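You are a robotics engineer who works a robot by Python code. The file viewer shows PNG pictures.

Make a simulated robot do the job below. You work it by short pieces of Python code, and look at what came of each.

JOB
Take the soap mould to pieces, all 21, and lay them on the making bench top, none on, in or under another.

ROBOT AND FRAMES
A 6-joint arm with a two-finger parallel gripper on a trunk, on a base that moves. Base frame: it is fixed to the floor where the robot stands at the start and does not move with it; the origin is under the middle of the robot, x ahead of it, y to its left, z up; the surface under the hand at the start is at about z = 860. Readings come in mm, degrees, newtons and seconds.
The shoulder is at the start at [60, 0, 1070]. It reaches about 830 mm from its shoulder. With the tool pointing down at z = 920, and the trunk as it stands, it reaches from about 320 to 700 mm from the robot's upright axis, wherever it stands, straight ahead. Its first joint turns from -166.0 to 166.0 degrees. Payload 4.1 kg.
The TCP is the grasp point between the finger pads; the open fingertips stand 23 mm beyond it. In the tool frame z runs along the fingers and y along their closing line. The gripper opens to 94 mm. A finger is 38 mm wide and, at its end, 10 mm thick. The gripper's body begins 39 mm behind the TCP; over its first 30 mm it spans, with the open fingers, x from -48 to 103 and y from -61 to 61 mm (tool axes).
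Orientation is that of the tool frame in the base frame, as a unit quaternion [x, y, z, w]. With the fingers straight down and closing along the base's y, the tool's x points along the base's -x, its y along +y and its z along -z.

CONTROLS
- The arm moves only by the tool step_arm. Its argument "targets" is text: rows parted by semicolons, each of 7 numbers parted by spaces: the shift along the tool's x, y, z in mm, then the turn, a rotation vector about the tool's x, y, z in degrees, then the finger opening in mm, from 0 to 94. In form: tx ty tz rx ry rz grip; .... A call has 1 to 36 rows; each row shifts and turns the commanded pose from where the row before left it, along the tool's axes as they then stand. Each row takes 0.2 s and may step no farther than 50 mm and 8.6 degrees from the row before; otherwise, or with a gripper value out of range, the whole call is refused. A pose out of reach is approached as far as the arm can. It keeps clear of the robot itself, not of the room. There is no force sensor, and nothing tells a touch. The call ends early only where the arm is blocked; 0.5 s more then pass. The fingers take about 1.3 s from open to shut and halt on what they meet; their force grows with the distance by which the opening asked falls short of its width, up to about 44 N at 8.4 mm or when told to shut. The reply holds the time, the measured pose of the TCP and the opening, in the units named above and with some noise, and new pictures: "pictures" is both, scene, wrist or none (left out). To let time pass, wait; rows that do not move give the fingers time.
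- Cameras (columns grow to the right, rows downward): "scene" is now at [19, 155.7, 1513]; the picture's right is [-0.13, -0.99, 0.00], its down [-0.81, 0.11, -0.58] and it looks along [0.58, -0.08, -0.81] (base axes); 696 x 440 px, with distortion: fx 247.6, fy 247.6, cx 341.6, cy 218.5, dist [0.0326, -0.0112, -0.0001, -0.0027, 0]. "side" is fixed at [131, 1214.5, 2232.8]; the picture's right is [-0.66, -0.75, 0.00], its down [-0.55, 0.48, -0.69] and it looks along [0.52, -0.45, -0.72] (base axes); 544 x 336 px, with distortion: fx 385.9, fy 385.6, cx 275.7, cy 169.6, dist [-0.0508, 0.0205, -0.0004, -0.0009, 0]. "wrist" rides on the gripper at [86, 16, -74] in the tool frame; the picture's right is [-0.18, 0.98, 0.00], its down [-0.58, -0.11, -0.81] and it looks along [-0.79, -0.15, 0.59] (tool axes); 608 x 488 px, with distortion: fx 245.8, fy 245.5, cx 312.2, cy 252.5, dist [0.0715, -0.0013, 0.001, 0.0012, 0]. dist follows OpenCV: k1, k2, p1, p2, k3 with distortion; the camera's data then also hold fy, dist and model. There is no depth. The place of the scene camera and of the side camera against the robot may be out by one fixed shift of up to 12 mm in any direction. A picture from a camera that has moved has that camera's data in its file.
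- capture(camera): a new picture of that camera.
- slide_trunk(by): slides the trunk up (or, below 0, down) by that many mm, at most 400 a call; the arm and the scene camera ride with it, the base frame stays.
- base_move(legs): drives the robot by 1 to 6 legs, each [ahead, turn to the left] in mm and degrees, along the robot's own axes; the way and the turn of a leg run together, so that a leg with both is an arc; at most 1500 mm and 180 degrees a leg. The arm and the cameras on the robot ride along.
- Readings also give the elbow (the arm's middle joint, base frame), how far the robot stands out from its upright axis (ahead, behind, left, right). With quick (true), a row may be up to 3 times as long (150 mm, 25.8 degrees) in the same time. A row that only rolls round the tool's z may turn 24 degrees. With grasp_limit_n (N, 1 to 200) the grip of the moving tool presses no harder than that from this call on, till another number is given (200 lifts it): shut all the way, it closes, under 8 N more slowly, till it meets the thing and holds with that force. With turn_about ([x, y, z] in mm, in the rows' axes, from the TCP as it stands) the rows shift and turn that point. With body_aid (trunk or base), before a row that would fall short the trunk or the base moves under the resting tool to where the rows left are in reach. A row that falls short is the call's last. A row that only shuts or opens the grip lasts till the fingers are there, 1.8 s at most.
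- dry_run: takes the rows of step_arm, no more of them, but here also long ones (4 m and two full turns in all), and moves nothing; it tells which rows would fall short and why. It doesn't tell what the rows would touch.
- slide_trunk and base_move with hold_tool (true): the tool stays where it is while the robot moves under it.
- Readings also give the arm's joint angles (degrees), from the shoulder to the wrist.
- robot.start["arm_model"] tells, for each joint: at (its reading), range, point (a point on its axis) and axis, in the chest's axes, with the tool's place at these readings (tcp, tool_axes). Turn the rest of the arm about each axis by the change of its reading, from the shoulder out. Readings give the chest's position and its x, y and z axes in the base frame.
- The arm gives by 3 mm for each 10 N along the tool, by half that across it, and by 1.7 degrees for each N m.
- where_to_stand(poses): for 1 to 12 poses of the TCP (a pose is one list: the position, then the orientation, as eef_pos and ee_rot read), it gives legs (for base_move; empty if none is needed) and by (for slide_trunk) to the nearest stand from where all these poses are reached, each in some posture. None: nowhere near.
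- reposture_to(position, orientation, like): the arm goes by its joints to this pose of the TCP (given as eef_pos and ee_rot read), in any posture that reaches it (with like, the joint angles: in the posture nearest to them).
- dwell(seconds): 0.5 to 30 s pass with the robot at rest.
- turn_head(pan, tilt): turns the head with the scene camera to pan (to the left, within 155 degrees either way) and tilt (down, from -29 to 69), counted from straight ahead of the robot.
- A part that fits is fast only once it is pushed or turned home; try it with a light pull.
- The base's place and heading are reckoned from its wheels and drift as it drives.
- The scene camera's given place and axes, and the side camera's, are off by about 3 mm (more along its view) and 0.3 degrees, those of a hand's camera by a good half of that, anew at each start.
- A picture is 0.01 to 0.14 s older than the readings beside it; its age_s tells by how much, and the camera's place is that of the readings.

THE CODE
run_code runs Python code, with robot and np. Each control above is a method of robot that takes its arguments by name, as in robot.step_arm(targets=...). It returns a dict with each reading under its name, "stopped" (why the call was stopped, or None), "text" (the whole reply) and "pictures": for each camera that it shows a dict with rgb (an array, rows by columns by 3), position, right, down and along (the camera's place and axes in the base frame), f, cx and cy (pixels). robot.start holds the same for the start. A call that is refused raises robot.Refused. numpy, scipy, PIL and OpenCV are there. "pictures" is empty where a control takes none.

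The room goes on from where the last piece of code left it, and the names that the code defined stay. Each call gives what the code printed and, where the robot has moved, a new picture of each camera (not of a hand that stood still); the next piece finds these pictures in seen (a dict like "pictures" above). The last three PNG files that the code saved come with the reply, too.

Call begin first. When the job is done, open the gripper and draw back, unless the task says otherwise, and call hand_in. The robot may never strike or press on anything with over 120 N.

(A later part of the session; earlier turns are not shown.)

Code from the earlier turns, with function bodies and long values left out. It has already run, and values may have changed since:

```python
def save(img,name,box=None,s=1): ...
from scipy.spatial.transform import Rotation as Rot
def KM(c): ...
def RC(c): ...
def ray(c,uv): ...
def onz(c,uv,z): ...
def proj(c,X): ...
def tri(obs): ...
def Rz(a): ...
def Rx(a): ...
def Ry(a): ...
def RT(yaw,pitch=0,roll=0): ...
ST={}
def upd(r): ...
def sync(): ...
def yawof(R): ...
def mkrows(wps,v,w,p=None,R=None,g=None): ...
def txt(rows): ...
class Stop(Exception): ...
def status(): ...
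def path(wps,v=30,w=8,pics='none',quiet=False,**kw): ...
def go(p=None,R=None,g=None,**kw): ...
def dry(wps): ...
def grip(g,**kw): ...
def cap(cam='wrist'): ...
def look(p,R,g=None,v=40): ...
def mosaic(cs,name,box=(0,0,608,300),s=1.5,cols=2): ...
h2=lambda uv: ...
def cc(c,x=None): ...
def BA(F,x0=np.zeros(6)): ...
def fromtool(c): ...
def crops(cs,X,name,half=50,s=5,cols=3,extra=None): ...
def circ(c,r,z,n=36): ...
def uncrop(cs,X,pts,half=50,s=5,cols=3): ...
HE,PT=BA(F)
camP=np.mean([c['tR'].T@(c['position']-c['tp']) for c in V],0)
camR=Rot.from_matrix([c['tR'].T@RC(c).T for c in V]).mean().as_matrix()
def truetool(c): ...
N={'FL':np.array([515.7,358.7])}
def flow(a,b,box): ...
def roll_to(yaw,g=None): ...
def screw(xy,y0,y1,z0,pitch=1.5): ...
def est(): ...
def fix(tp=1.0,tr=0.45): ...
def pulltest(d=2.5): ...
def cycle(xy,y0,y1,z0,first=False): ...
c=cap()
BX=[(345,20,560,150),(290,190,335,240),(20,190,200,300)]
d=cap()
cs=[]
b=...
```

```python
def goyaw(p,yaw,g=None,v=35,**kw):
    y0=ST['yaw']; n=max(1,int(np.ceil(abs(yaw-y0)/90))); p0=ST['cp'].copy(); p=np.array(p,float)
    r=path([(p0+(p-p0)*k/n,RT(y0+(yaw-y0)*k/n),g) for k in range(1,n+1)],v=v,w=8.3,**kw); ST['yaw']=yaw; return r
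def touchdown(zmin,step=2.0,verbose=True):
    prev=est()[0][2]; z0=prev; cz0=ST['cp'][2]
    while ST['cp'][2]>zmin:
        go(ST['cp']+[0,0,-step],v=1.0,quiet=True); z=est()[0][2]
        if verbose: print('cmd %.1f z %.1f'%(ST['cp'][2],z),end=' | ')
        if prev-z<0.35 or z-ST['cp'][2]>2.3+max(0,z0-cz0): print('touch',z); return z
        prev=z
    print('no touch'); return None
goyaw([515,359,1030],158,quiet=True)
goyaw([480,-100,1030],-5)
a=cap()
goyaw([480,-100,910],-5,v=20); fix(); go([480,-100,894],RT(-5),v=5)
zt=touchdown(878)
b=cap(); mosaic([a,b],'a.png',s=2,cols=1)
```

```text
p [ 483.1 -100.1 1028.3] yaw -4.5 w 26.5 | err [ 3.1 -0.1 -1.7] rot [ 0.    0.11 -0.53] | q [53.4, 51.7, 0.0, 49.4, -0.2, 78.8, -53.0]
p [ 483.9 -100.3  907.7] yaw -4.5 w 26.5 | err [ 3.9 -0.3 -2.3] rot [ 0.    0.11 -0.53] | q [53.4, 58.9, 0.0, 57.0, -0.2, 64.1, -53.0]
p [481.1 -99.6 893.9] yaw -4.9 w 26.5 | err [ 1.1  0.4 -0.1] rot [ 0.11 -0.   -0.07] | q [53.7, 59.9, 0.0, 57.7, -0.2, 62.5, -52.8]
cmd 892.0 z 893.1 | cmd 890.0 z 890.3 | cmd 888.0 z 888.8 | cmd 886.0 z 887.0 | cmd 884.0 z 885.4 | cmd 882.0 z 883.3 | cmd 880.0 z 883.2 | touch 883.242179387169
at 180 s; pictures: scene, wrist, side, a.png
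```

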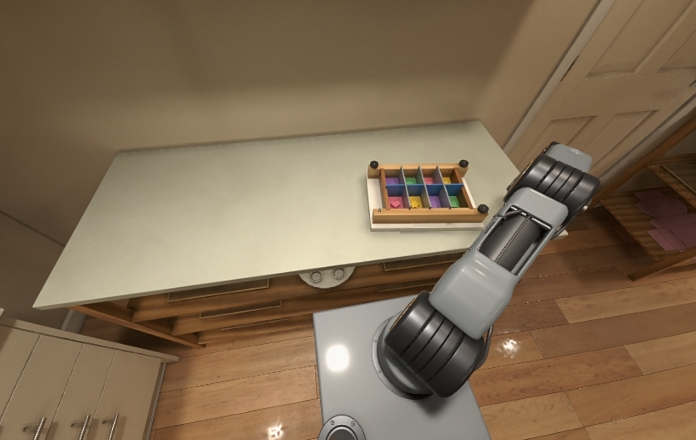

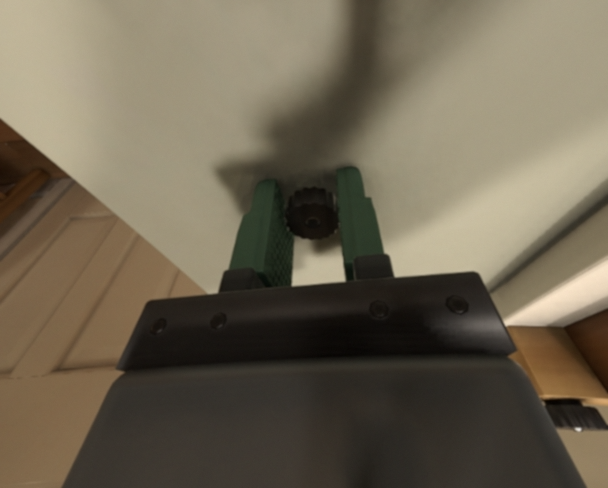

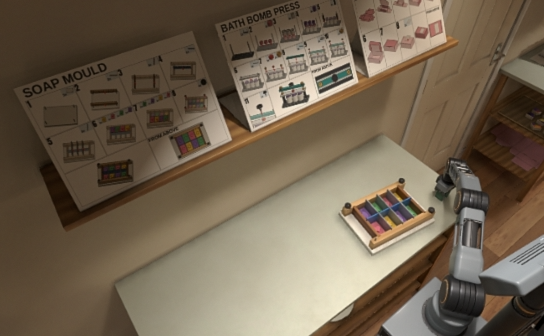

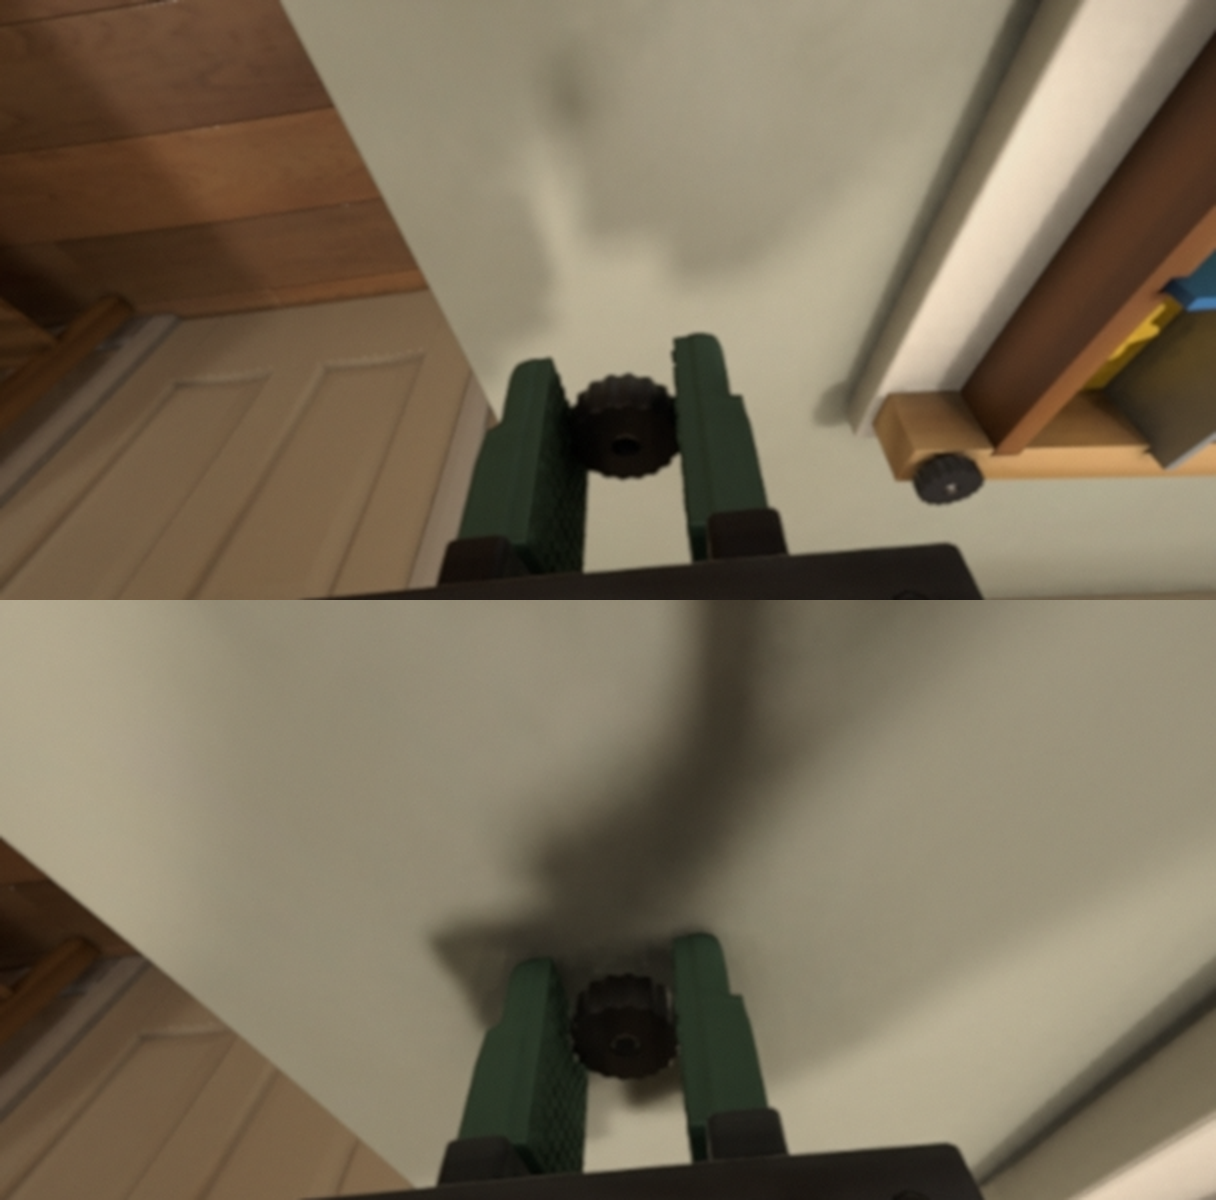

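```python
fix(); go([ST['cp'][0],ST['cp'][1],883.6],v=1,quiet=True)
grip(40); a=cap(); go(ST['cp']+[0,0,30],v=8,quiet=True); b=cap(); fix()
goyaw([480,-100,1020],-5,quiet=True)
N['FR']=PT['FR'][:2].copy()
goyaw([*N['FR'],1010],0,44,quiet=True); fix(); 
def nutviews(xy,yaws,z=985):
    cs=[]
    for y in yaws:
        goyaw([*xy,z],y,quiet=True); robot.dwell(seconds=0.5); cs.append(cap()); print(status())
    return cs
cs=nutviews(N['FR'],(0,-90,-180,-215))
crops(cs,[*N['FR'],946.5],'a.png',cols=2,extra=[[*N['FR'],946.5]]+circ(N['FR'],13.7,946.5))
mosaic([a,b],'b.png',box=(222,100,402,270),s=4,cols=2)
```

```text
p [ 479.7 -101.7  883.2] yaw -4.9 w 40.6 | err [-0.37 -1.5  -0.4 ] rot [ 0.08 -0.11 -0.04] | q [53.9, 61.2, 0.0, 57.4, -0.1, 61.4, -53.0]
p [449.3  73.8 985.6] yaw 0.1 w 43.9 | err [0.79 0.22 0.6 ] rot [ 0.11 -0.11 -0.11] | q [45.2, 23.4, 0.0, 104.9, 0.0, 51.6, -49.3]
p [448.1  73.2 984.9] yaw -90.0 w 43.9 | err [-0.41 -0.38 -0.1 ] rot [ 0.24  0.41 -0.  ] | q [45.4, 23.6, 0.0, 104.5, 0.1, 52.2, 40.5]
p [448.   73.1 984.9] yaw 179.7 w 43.9 | err [-0.51 -0.48 -0.1 ] rot [ 0.11 -0.11  0.34] | q [45.4, 23.5, 0.0, 104.6, 0.1, 52.1, 130.6]
p [447.5  73.  984.5] yaw 144.8 w 43.9 | err [-1.01 -0.58 -0.5 ] rot [ 0.33 -0.1   0.17] | q [45.4, 23.5, 0.0, 104.8, 0.3, 51.9, 165.6]
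at 195 s; pictures: scene, wrist, side, a.png, b.png
```

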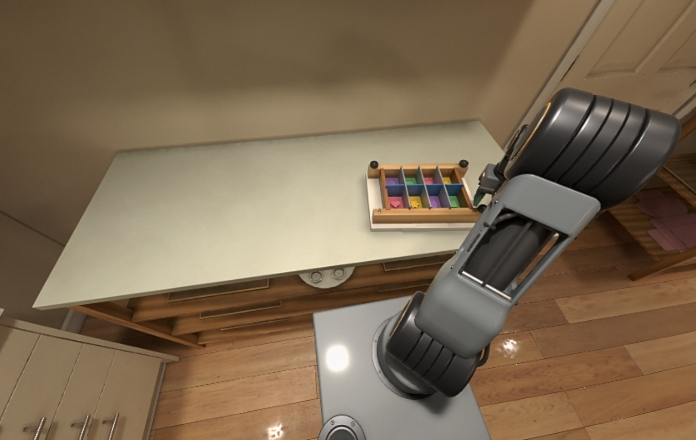

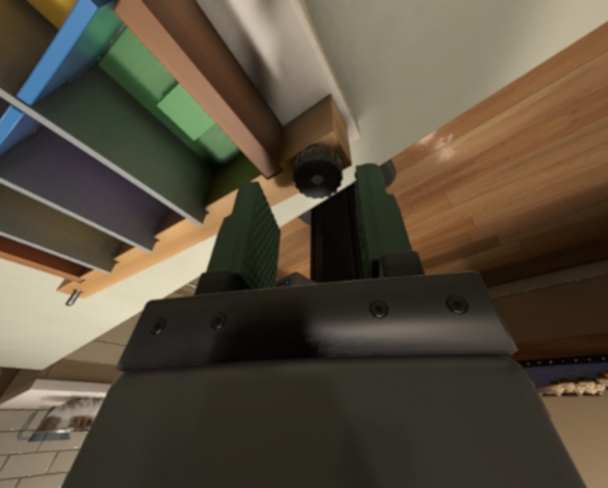

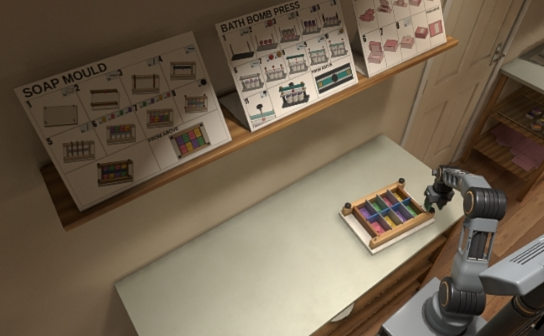

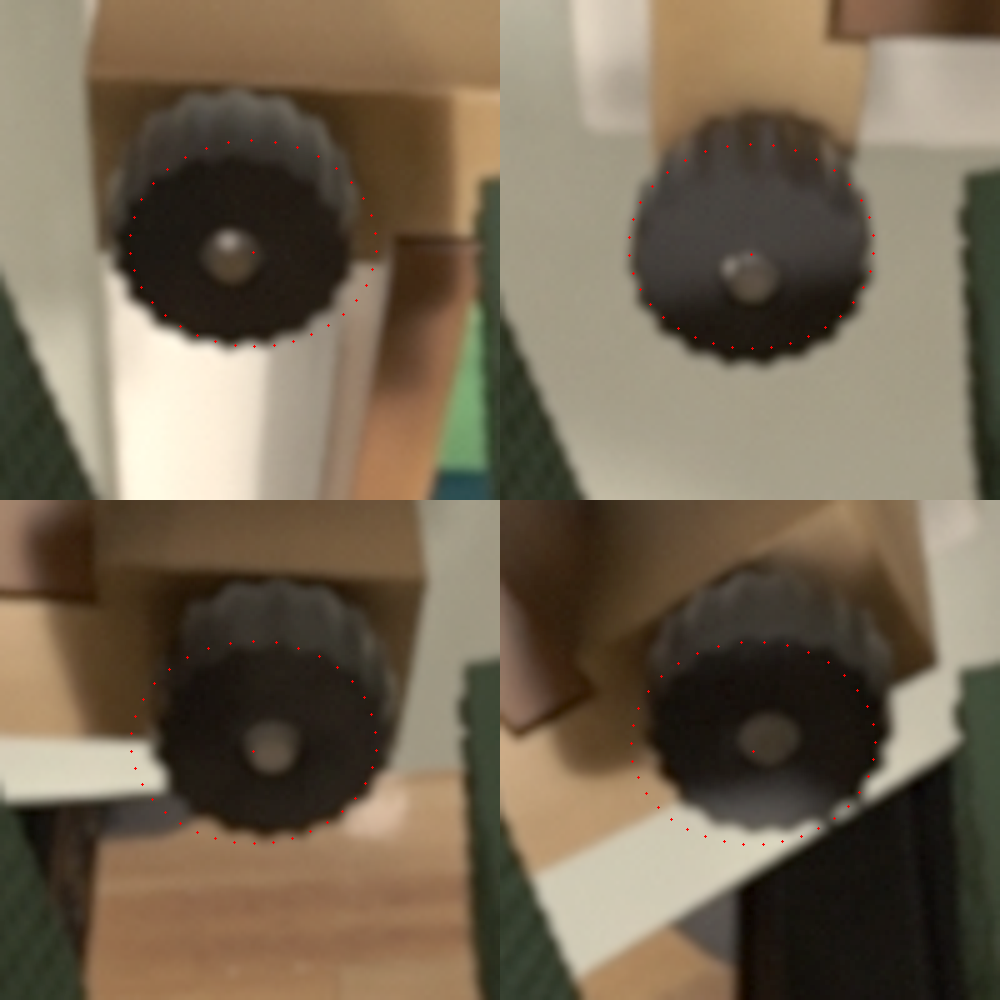

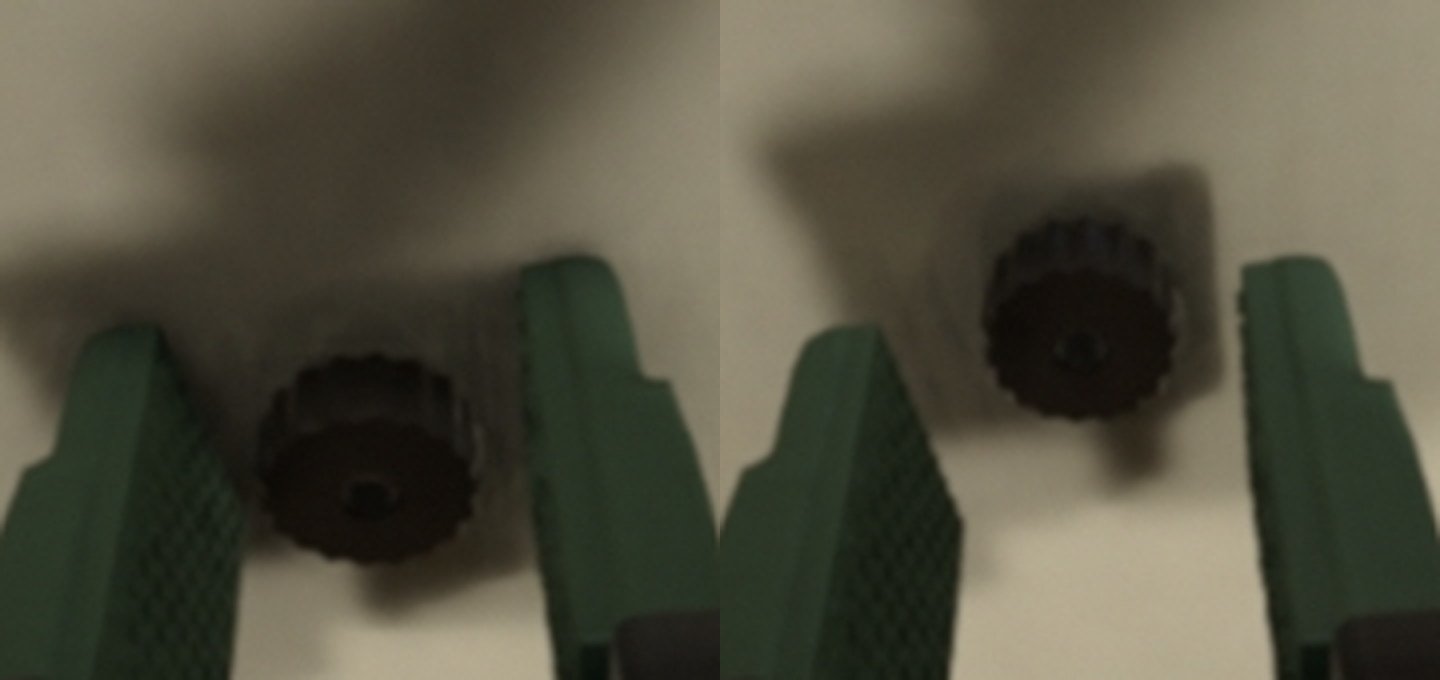

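```python
def nomcam(p,R,c):
    d=dict(c); d['position']=np.array(p)+R@camP; M=R@camR; d['right'],d['down'],d['along']=M.T; d['tR']=R; return cc(d)
def centre(cs,xy,yaws,pts,z=985,zs=946.8,cols=2):
    uvs=uncrop(cs,[*xy,946.5],pts,cols=cols)
    obs=[(nomcam([*xy,z],RT(y),c),uv) for c,y,uv in zip(cs,yaws,uvs)]
    print([onz(k,uv,zs)[:2] for k,uv in obs]); X,e=tri(obs); print(X,e); return X
X=centre(cs,N['FR'],(0,-90,-180,-215),[(232,257),(751,277),(271,746),(768,738)])
N['FR']=X[:2]
def mouldflow(a,b):
    o=[flow(a,b,bx) for bx in [(345,20,560,150),(60,20,260,160),(240,20,380,160)]]
    return [None if x is None else tuple(x[0]) for x in o]
def unscrew(xy,y0,y1,n=7,k0=0):
    cs=[]
    for k in range(k0,n):
        z0=958.3+k*0.9
        if k>0: grip(38,quiet=True); roll_to(y0); fix(); go([*xy,z0],RT(y0),quiet=True)
        else: goyaw([*xy,970],y0,44,v=10,quiet=True); go([*xy,z0],RT(y0),v=3,quiet=True)
        grip(0,quiet=True,grasp_limit_n=25); zs=ST['p'][2]
        screw(xy,y0,y1,z0,1.1); b=cap(); cs.append(b)
        if k<3: print(k,status()); continue
        za,zb=pulltest(); c=cap(); fl=mouldflow(b,c)
        print(k,'z %.1f %.1f %.1f'%(zs,za,zb),fl,status())
        if zb-za>=0.8: cs.append(c); break
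    mosaic(cs,'a.png',box=(252,140,372,260),s=4,cols=3)
unscrew(N['FR'],-215,116)
```

```text
[array([445.95,  70.43]), array([448.46,  72.11]), array([449.45,  70.94]), array([448.84,  69.51])]
[447.84  70.57 944.74] [1.04, 0.58, 1.07, 0.24]
0 p [447.6  71.2 960.2] yaw 116.4 w 26.6 | err [-0.24  0.63  0.89] rot [-0.02 -0.26 -0.4 ] | q [45.6, 26.4, 0.0, 105.4, 0.1, 48.4, -166.1]
1 p [448.2  70.2 959.2] yaw 116.6 w 26.8 | err [ 0.36 -0.37 -1.01] rot [-0.    0.   -0.56] | q [45.6, 26.3, 0.0, 105.5, 0.0, 48.2, -166.2]
2 p [447.9  70.7 960.8] yaw 116.4 w 26.7 | err [ 0.06  0.13 -0.31] rot [ 0.06  0.1  -0.4 ] | q [45.6, 26.1, 0.0, 105.5, 0.0, 48.3, -166.1]
3 z 960.2 961.1 961.1 [(np.float64(-0.18), np.float64(0.04)), (np.float64(-0.12), np.float64(-0.38)), (np.float64(-0.01), np.float64(-0.15))] p [448.   70.5 961.1] yaw 116.7 w 26.8 | err [ 0.16 -0.07 -3.41] rot [-0.04  0.16 -0.66] | q [45.6, 26.1, 0.0, 105.5, -0.1, 48.4, -166.3]
4 z 961.8 962.2 964.0 [(np.float64(-0.23), np.float64(-1.39)), (np.float64(1.03), np.float64(-1.28)), (np.float64(-0.19), np.float64(-1.56))] p [447.7  70.8 964. ] yaw 116.0 w 26.8 | err [-0.14  0.23 -1.41] rot [-0.13  0.22  0.01] | q [45.6, 25.8, 0.0, 105.4, -0.2, 48.6, -165.6]
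at 267 s; pictures: scene, wrist, side, a.png
```

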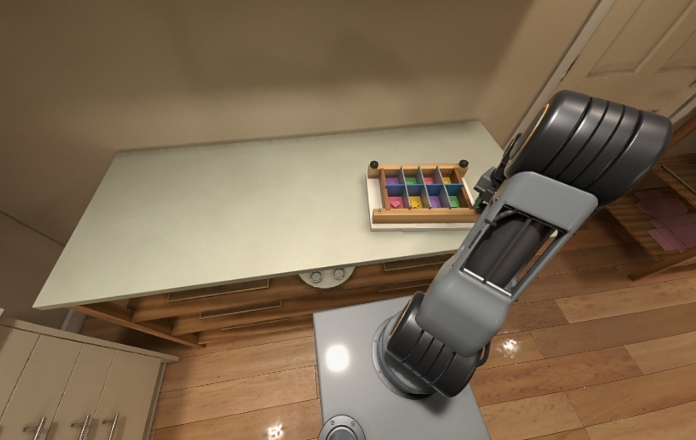

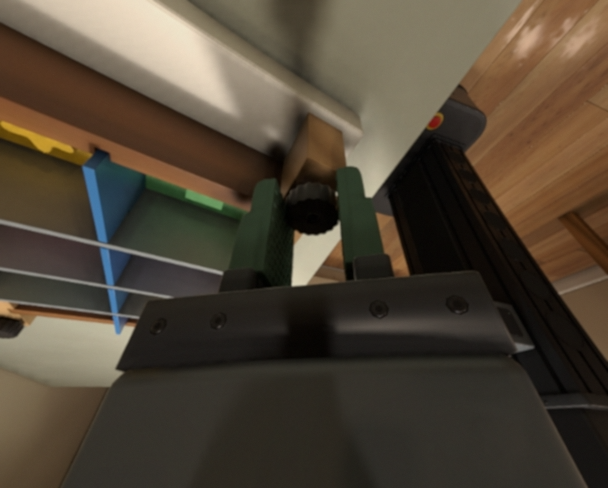

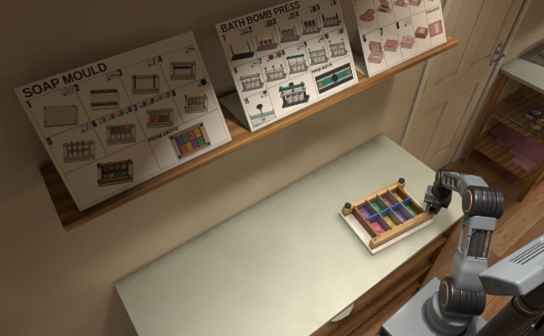

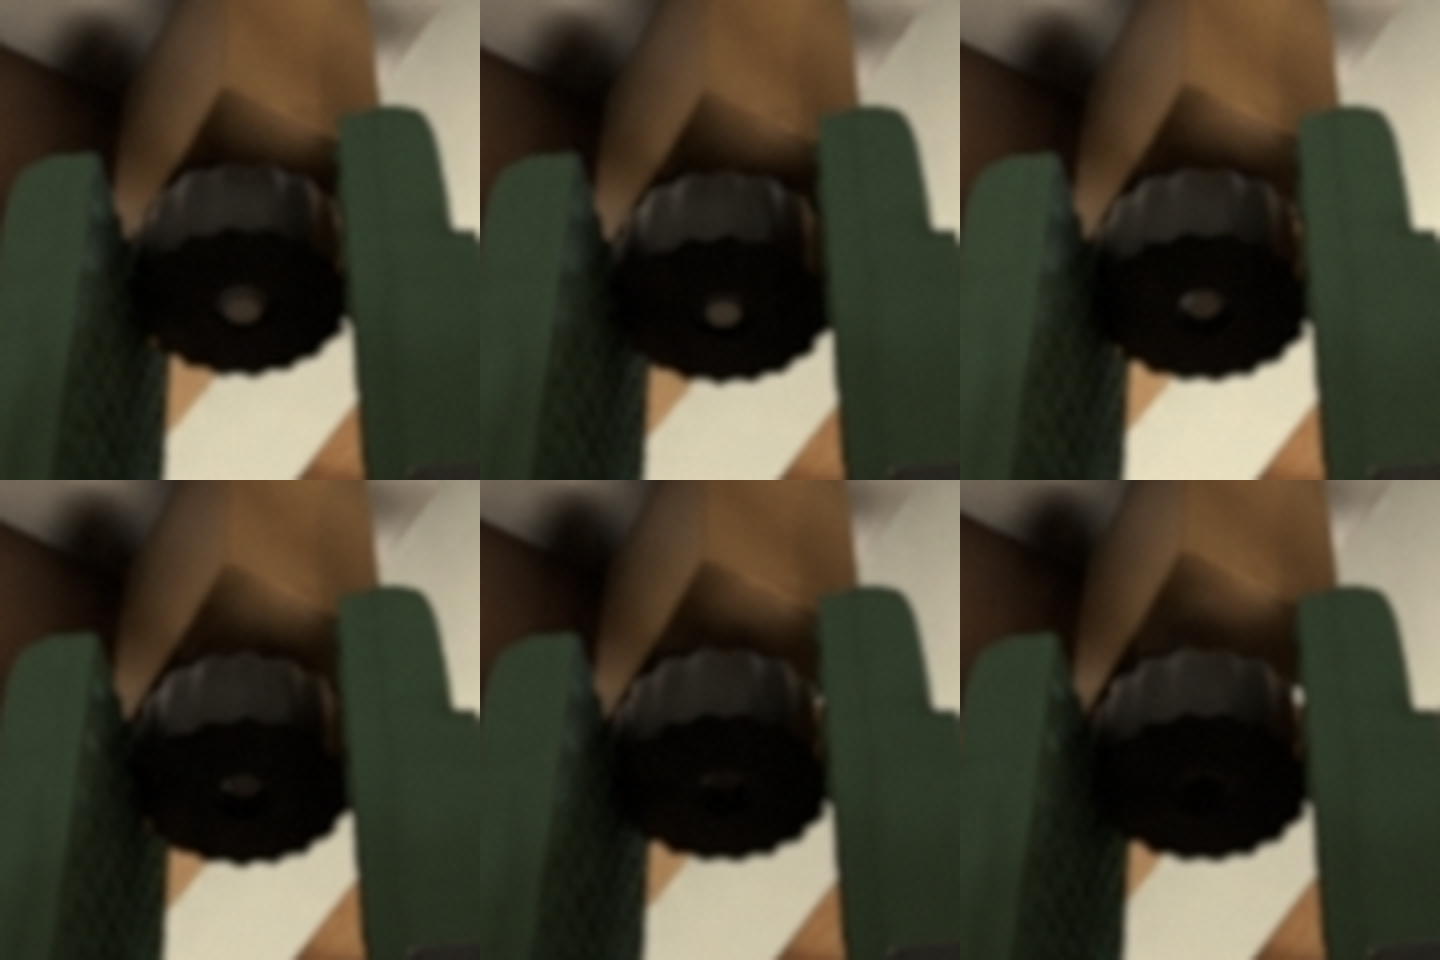

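```python
def liftnut():
    for dz in (4,4,6):
        a=cap(); go(ST['cp']+[0,0,dz],v=1.5,quiet=True); b=cap(); fl=flow(a,b,(240,20,380,160)); print(fl,ST['p'])
        if ST['cp'][2]-ST['p'][2]>3.5 or (fl is not None and fl[0][1]>-1): raise Stop('not free')
    go(ST['cp']+[0,0,40],v=10,quiet=True); return cap()
def placenut(xy,yaw=-5):
    goyaw([*xy,1015],yaw,quiet=True); goyaw([*xy,910],yaw,v=20,quiet=True); fix(); go([*xy,890],RT(yaw),v=5,quiet=True)
    z=touchdown(880); fix(); go([ST['cp'][0],ST['cp'][1],ST['cp'][2]+0.3],quiet=True)
    grip(40,quiet=True); go(ST['cp']+[0,0,30],v=8,quiet=True); b=cap(); fix(); goyaw([*xy,1020],yaw,quiet=True); return b
a=liftnut(); b=placenut([428,-92])
mosaic([a,b],'b.png',box=(162,60,462,270),s=2.5,cols=2)
N['BR']=PT['BR'][:2].copy()
goyaw([*N['BR'],1010],0,44,quiet=True); fix()
YW=(0,-90,-180,-204)
cs=nutviews(N['BR'],YW)
crops(cs,[*N['BR'],946.5],'a.png',cols=2,extra=[[*N['BR'],946.5]]+circ(N['BR'],13.7,946.5))
```

```text
(array([-0.32, -3.2 ]), 0.996) [447.5  70.5 968.3]
(array([-0.29, -3.02]), 0.996) [448.1  71.2 971.1]
(array([-0.29, -4.35]), 0.992) [446.5  69.9 978. ]
cmd 888.0 z 887.3 | cmd 886.0 z 887.0 | touch 886.9529465903664
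p [630.9  29.5 986.1] yaw -0.1 w 43.9 | err [-0.55  1.26  1.1 ] rot [-0.    0.11  0.11] | q [34.9, 54.0, 0.0, 52.5, 0.0, 73.4, -38.8]
p [630.5  27.2 985.9] yaw -90.0 w 43.9 | err [-0.95 -1.04  0.9 ] rot [ 0.16  0.   -0.  ] | q [35.0, 54.3, 0.0, 52.0, -0.1, 73.9, 51.0]
p [630.6  27.6 985.5] yaw 179.9 w 43.9 | err [-0.85 -0.64  0.5 ] rot [ 0.   -0.23  0.11] | q [34.9, 54.3, 0.0, 52.0, -0.1, 73.8, 141.3]
p [630.5  27.2 985.4] yaw 156.0 w 43.9 | err [-0.95 -1.04  0.4 ] rot [-0.05 -0.22  0.01] | q [35.0, 54.4, 0.0, 51.9, 0.0, 74.0, 165.1]
at 293 s; pictures: scene, wrist, side, b.png, a.png
```

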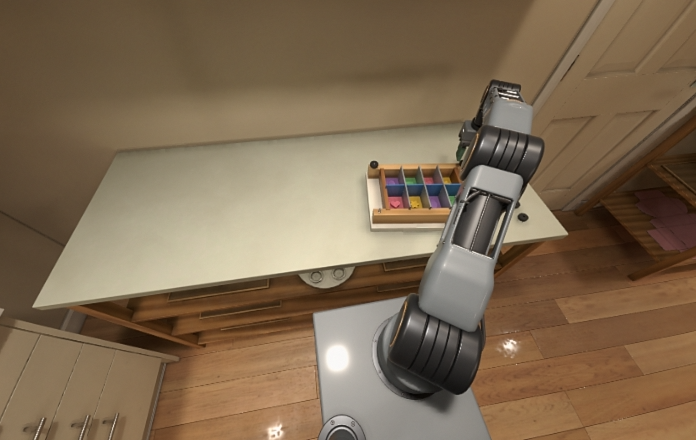

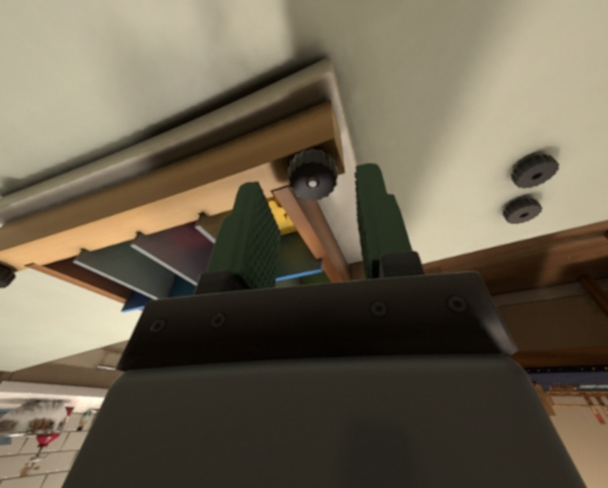

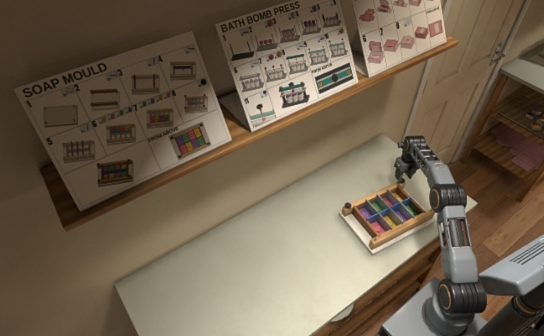

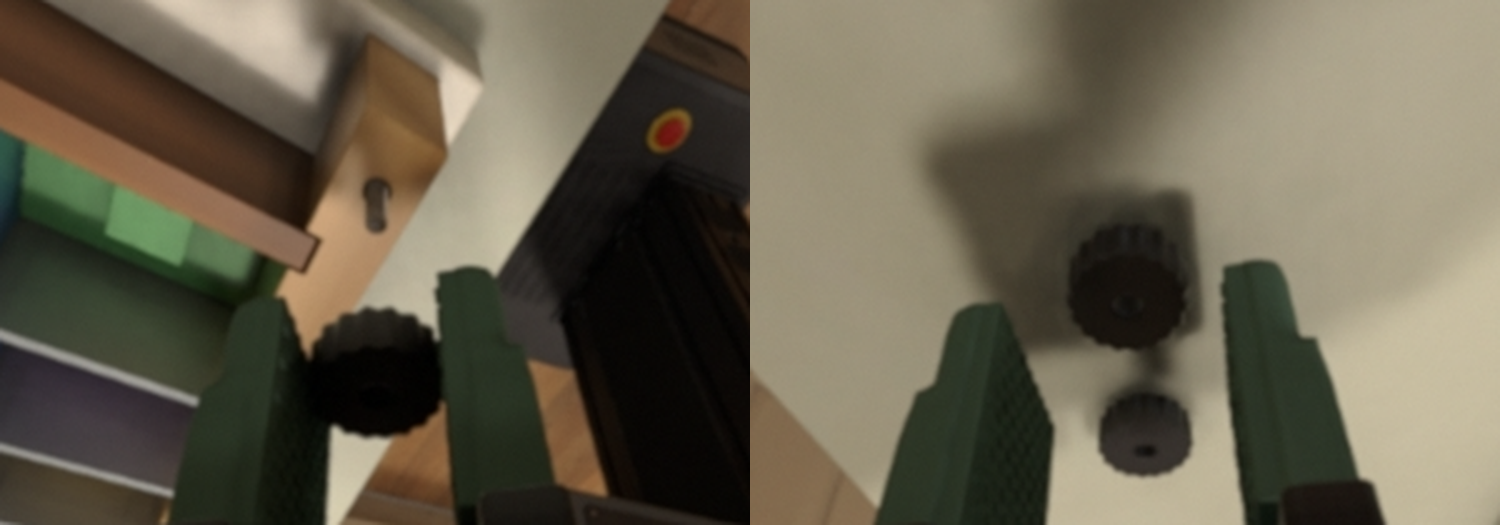

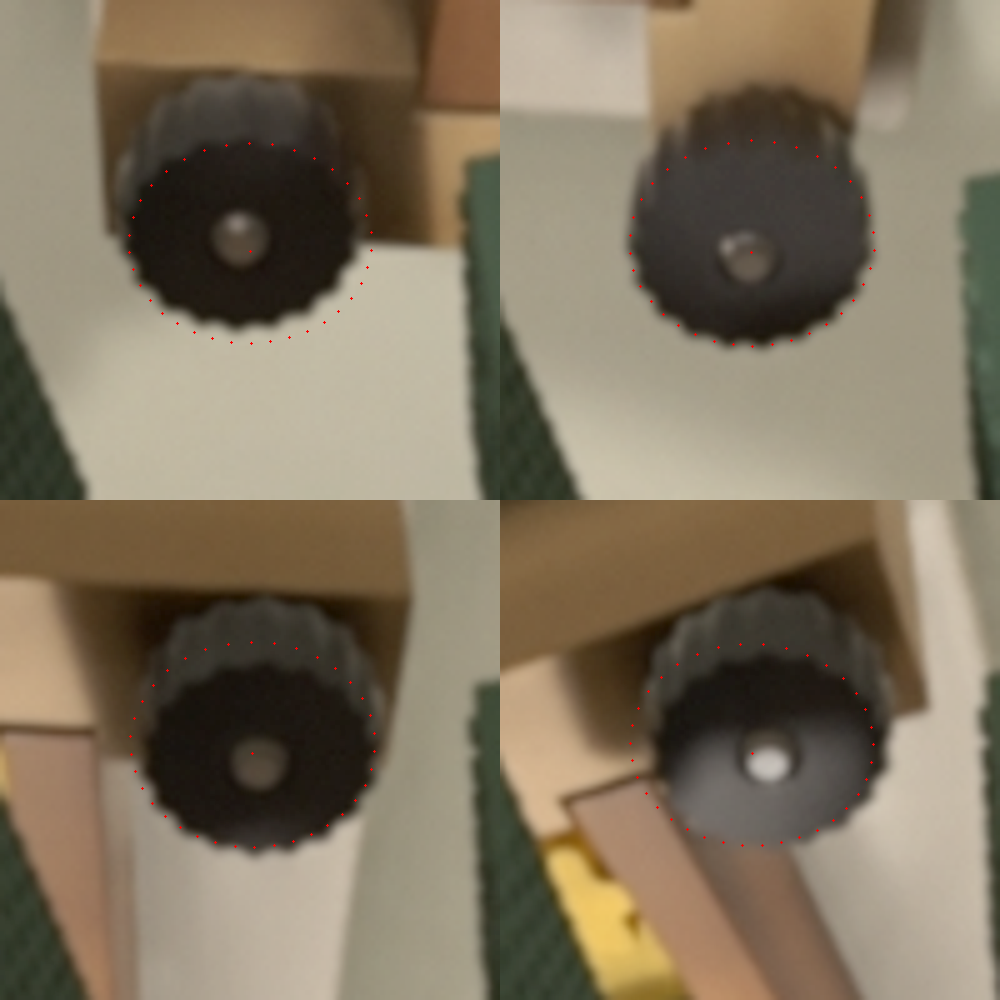

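```python
X=centre(cs,N['BR'],YW,[(241,238),(748,258),(260,762),(768,758)])
N['BR']=X[:2]
unscrew(N['BR'],-204,127)
```

```text
[array([629.51,  27.68]), array([631.65,  30.04]), array([633.35,  27.8 ]), array([632.46,  27.7 ])]
[631.32  28.07 944.57] [1.28, 0.41, 0.5, 1.04]
0 p [630.3  27.7 960.4] yaw 127.3 w 26.8 | err [-1.02 -0.37  1.09] rot [-0.2  -0.15 -0.28] | q [34.9, 55.7, 0.0, 53.8, -0.2, 70.6, -166.2]
1 p [631.4  28.3 960.8] yaw 127.3 w 26.5 | err [0.08 0.23 0.59] rot [-0.1  -0.21 -0.28] | q [35.0, 55.6, 0.0, 54.0, 0.0, 70.5, -166.4]
2 p [630.6  27.9 961.3] yaw 127.3 w 26.6 | err [-0.72 -0.17  0.19] rot [ 0.05 -0.15 -0.28] | q [35.0, 55.6, 0.0, 53.9, 0.1, 70.6, -166.4]
3 z 960.4 962.1 962.1 [(np.float64(-0.12), np.float64(0.12)), (np.float64(-0.3), np.float64(-0.34)), (np.float64(-0.16), np.float64(-0.16))] p [631.   27.7 962.1] yaw 127.6 w 26.6 | err [-0.32 -0.37 -2.41] rot [-0.    0.   -0.64] | q [34.9, 55.4, 0.0, 54.1, 0.0, 70.6, -166.7]
4 z 961.7 960.7 963.3 [(np.float64(-0.12), np.float64(-1.85)), (np.float64(0.24), np.float64(-1.45)), (np.float64(0.16), np.float64(-1.45))] p [628.9  27.5 963.3] yaw 127.4 w 26.8 | err [-2.42 -0.57 -2.11] rot [ 0.1  -0.05 -0.43] | q [35.0, 55.3, 0.0, 54.0, 0.1, 70.7, -166.5]
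at 365 s; pictures: scene, wrist, side, a.png
```

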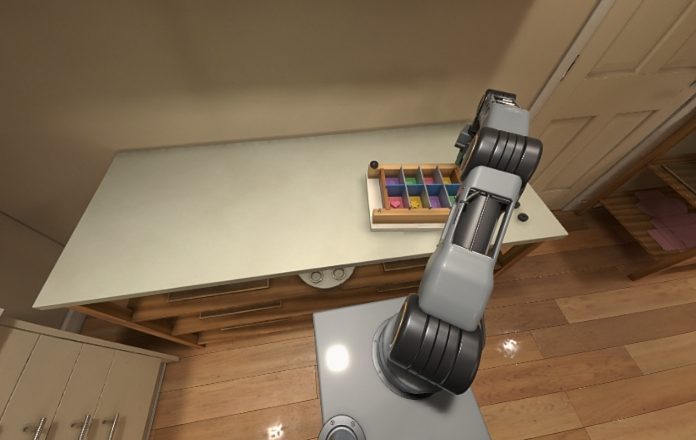

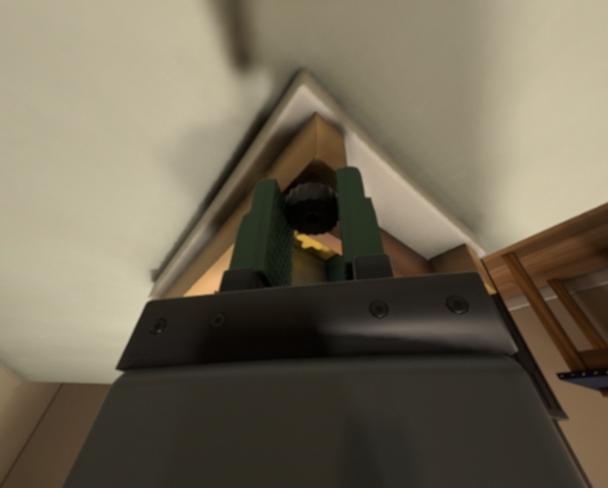

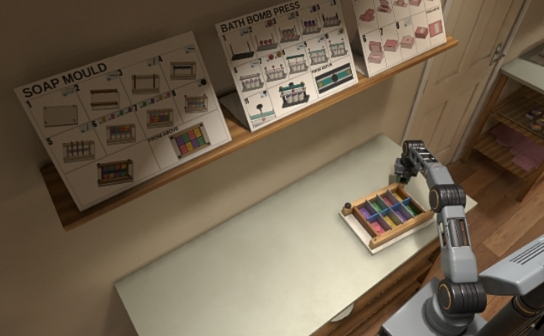

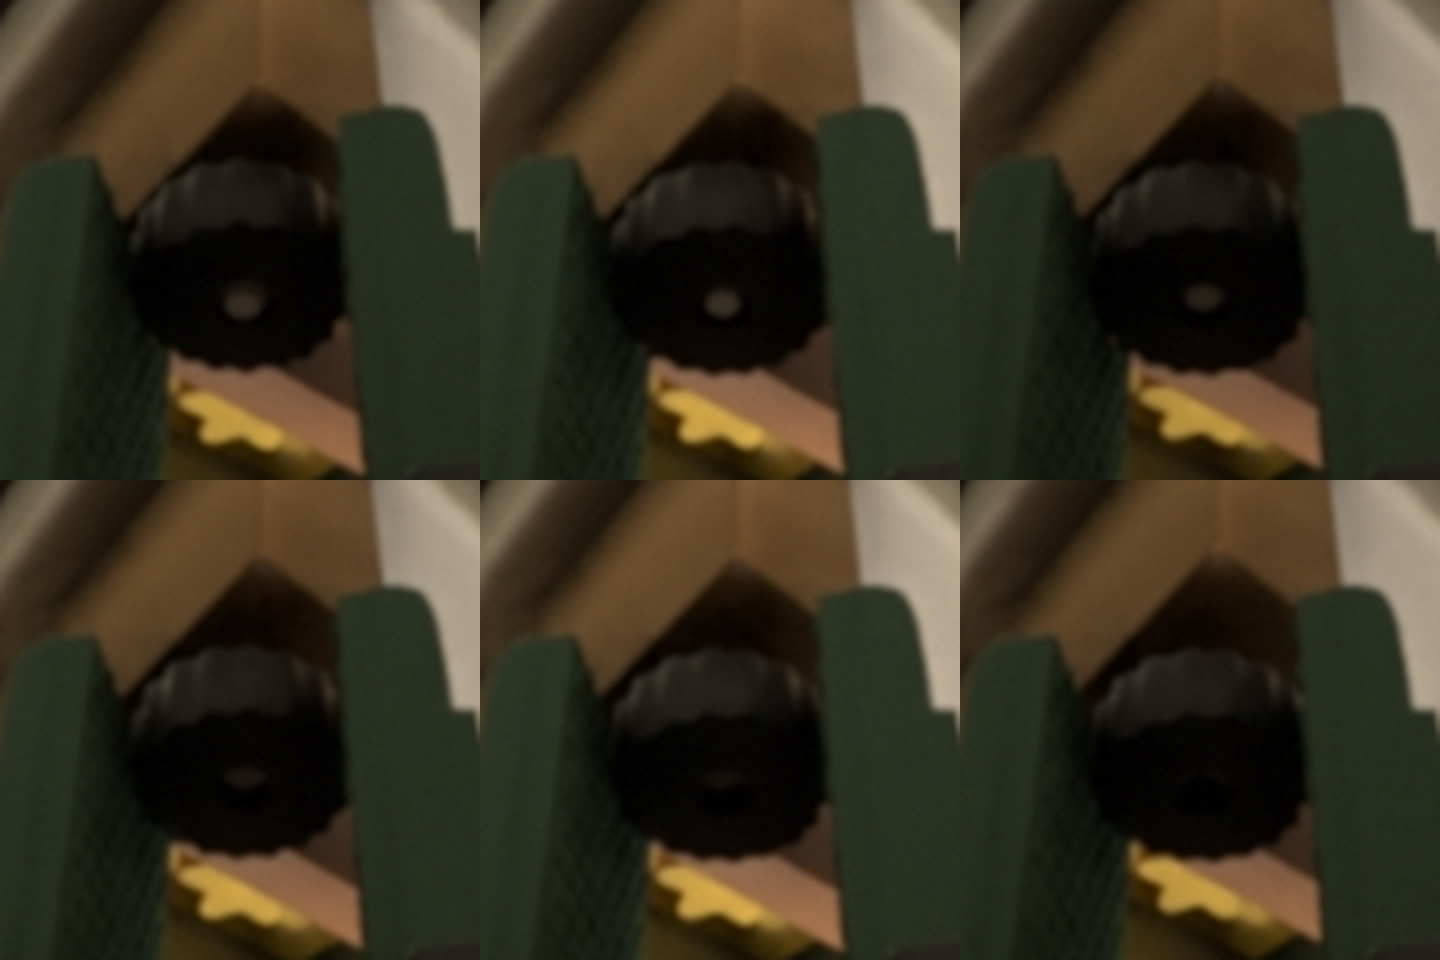

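```python
a=liftnut(); b=placenut([486,-42])
mosaic([a,b],'b.png',box=(162,60,462,270),s=2.5,cols=2)
N['BL']=PT['BL'][:2].copy()
goyaw([*N['BL'],1020],0,44,quiet=True); fix()
YW=(90,0,-90,-175)
cs=nutviews(N['BL'],YW)
crops(cs,[*N['BL'],946.5],'a.png',cols=2,extra=[[*N['BL'],946.5]]+circ(N['BL'],13.7,946.5))
```

```text
(array([ 0.16, -2.39]), 0.994) [630.   27.2 967. ]
(array([ 0.23, -2.47]), 0.993) [631.4  27.4 970.6]
(array([ 0.03, -4.08]), 0.989) [630.8  28.  976.9]
cmd 888.0 z 891.5 | touch 891.4746098096371
p [697.7 313.1 986.3] yaw 90.2 w 43.9 | err [ 0.26 -2.33  1.3 ] rot [-0.16  0.16 -0.16] | q [6.1, 40.6, 0.0, 76.4, -0.1, 63.0, -100.3]
p [697.9 313.3 986.3] yaw 0.0 w 43.9 | err [ 0.46 -2.13  1.3 ] rot [0.11 0.   0.  ] | q [6.1, 40.7, 0.0, 76.4, -0.1, 63.0, -10.0]
p [697.8 313.1 985.6] yaw -90.2 w 43.9 | err [ 0.36 -2.33  0.6 ] rot [ 0.16 -0.16  0.16] | q [6.1, 40.5, 0.0, 76.7, -0.1, 62.9, 80.1]
p [697.8 313.4 985.5] yaw -175.3 w 43.9 | err [ 0.36 -2.03  0.5 ] rot [-0.01  0.23  0.3 ] | q [6.1, 40.3, 0.0, 77.0, -0.1, 62.4, 165.2]
at 395 s; pictures: scene, wrist, side, b.png, a.png
```

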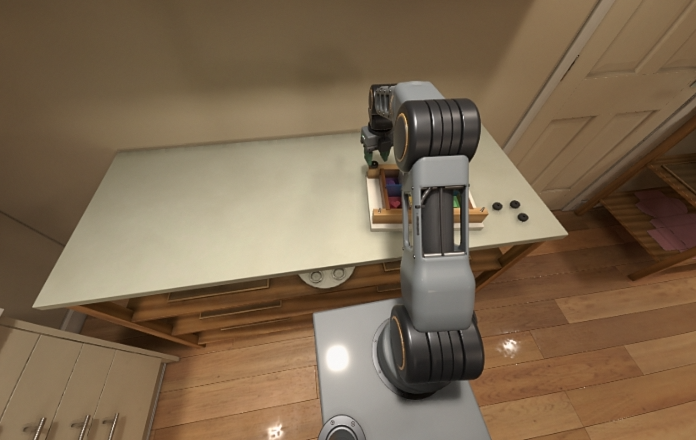

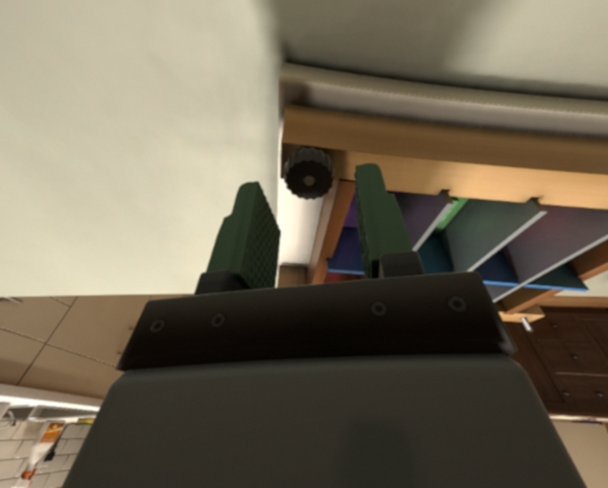

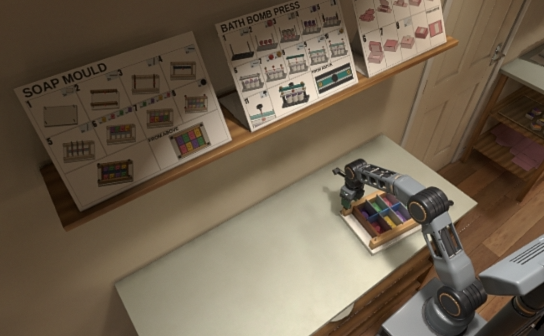

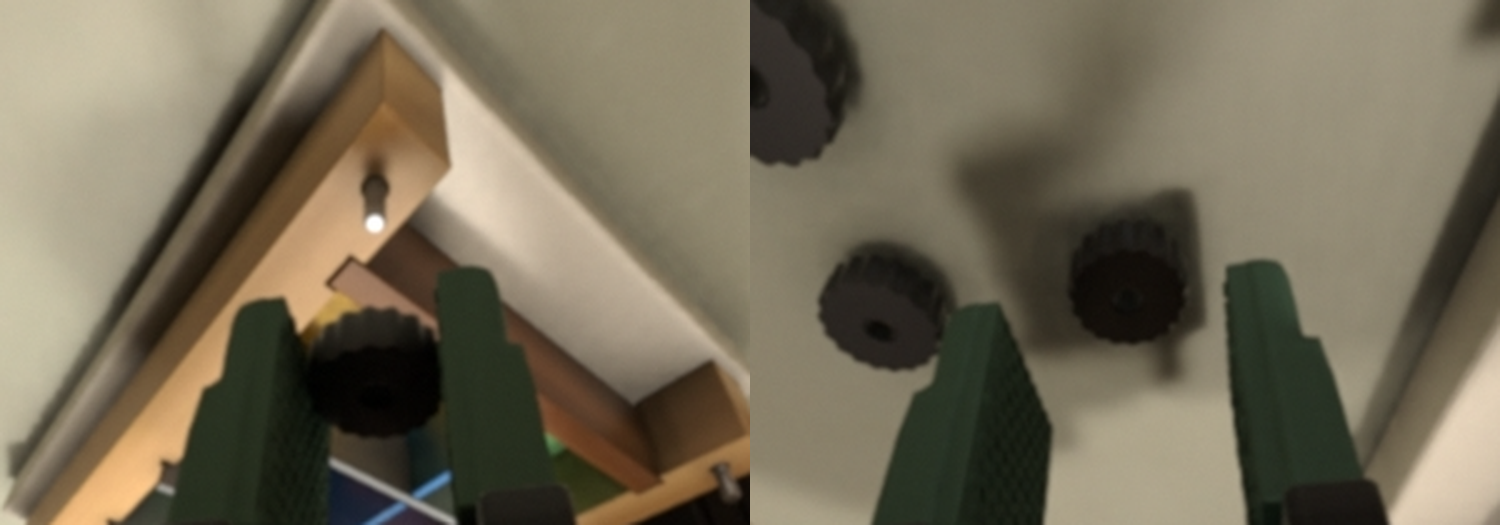

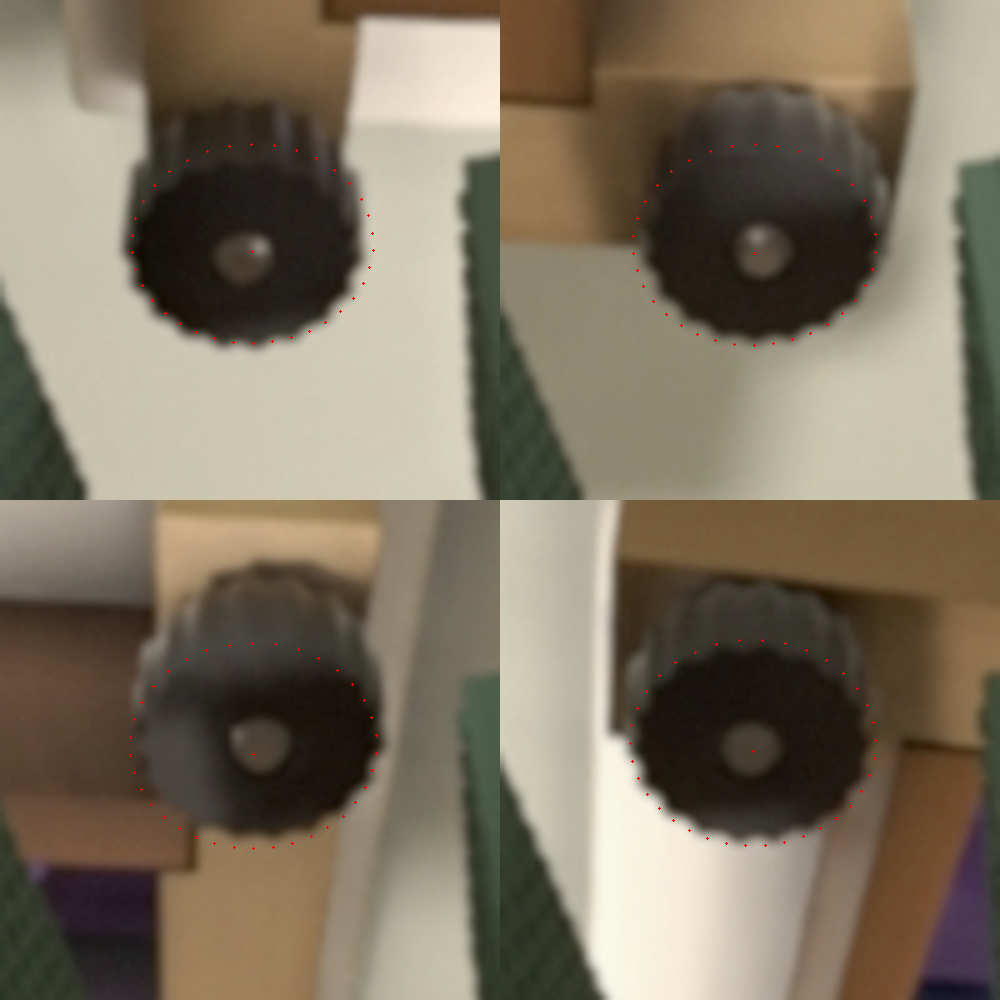

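```python
tc=nomcam([0,0,0],np.eye(3),cs[0])
for uv in [(148,300),(478,272)]: print('body',onz(tc,uv,-39))
for uv in [(122,369),(513,352)]: print('body2',[onz(tc,uv,z) for z in(-45,-50,-55)])
for uv in [(158,326),(218,320),(379,308),(457,304)]: print('screw',[onz(tc,uv,z) for z in(-45,-50)])
uvs=uncrop(cs,[*N['BL'],946.5],[(244,258),(763,250),(260,744),(750,748)],cols=2)
X,e=tri([(cc(c),uv) for c,uv in zip(cs,uvs)]); print(X,e)
pm=np.mean([(truetool(c)[0]+c['tp'])/2 for c in cs],0); print(pm,ST['cp'])
ST['cp']=pm.copy(); N['BL']=X[:2]
unscrew(N['BL'],-175,156)
```

```text
body [ 24.03 -49.33 -39.  ]
body [ 22.81  48.99 -39.  ]
body2 [array([ -32.6 , -104.05,  -45.  ]), array([-12.34, -83.87, -50.  ]), array([  7.93, -63.69, -55.  ])]
body2 [array([-35.89,  77.17, -45.  ]), array([-15.07,  66.84, -50.  ]), array([  5.75,  56.51, -55.  ])]
screw [array([ 16.86, -48.68, -45.  ]), array([ 28.8 , -37.82, -50.  ])]
screw [array([ 17.25, -27.79, -45.  ]), array([ 29.12, -20.45, -50.  ])]
screw [array([ 16.96,  22.75, -45.  ]), array([ 28.89,  21.58, -50.  ])]
screw [array([ 16.5 ,  43.59, -45.  ]), array([ 28.5 ,  38.92, -50.  ])]
[698.12 316.18 946.03] [0.91, 0.92, 0.51, 1.06]
[697.29 313.68 985.94] [697.44 315.43 985.  ]
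0 p [698.1 315.5 959.2] yaw 156.5 w 26.8 | err [-0.02 -0.68 -0.11] rot [ 0.16  0.2  -0.46] | q [5.9, 42.6, 0.0, 77.9, 0.2, 59.2, -166.5]
1 p [697.6 316.2 960.2] yaw 156.6 w 26.5 | err [-0.52  0.02 -0.01] rot [-0.    0.   -0.57] | q [5.9, 42.6, 0.0, 77.7, 0.0, 59.7, -166.6]
2 p [699.2 315.6 960.3] yaw 156.6 w 26.7 | err [ 1.08 -0.58 -0.81] rot [-0.    0.   -0.57] | q [5.9, 42.6, 0.0, 77.6, 0.0, 59.9, -166.5]
3 z 959.6 961.5 961.5 [(np.float64(0.07), np.float64(-0.3)), (np.float64(-0.17), np.float64(-0.02)), (np.float64(-0.08), np.float64(-0.07))] p [699.  316.  961.5] yaw 156.3 w 26.7 | err [ 0.88 -0.18 -3.01] rot [ 0.02  0.11 -0.35] | q [5.9, 42.2, 0.0, 77.9, 0.1, 59.7, -166.3]
4 z 960.6 961.0 965.3 [(np.float64(-2.5), np.float64(-1.87)), (np.float64(0.38), np.float64(-2.36)), (np.float64(-0.28), np.float64(-1.54))] p [698.1 315.6 965.3] yaw 156.5 w 26.8 | err [-0.02 -0.58 -0.11] rot [-0.22  0.05 -0.46] | q [5.9, 42.2, 0.0, 77.6, -0.2, 60.1, -166.3]
at 467 s; pictures: scene, wrist, side, a.png
```

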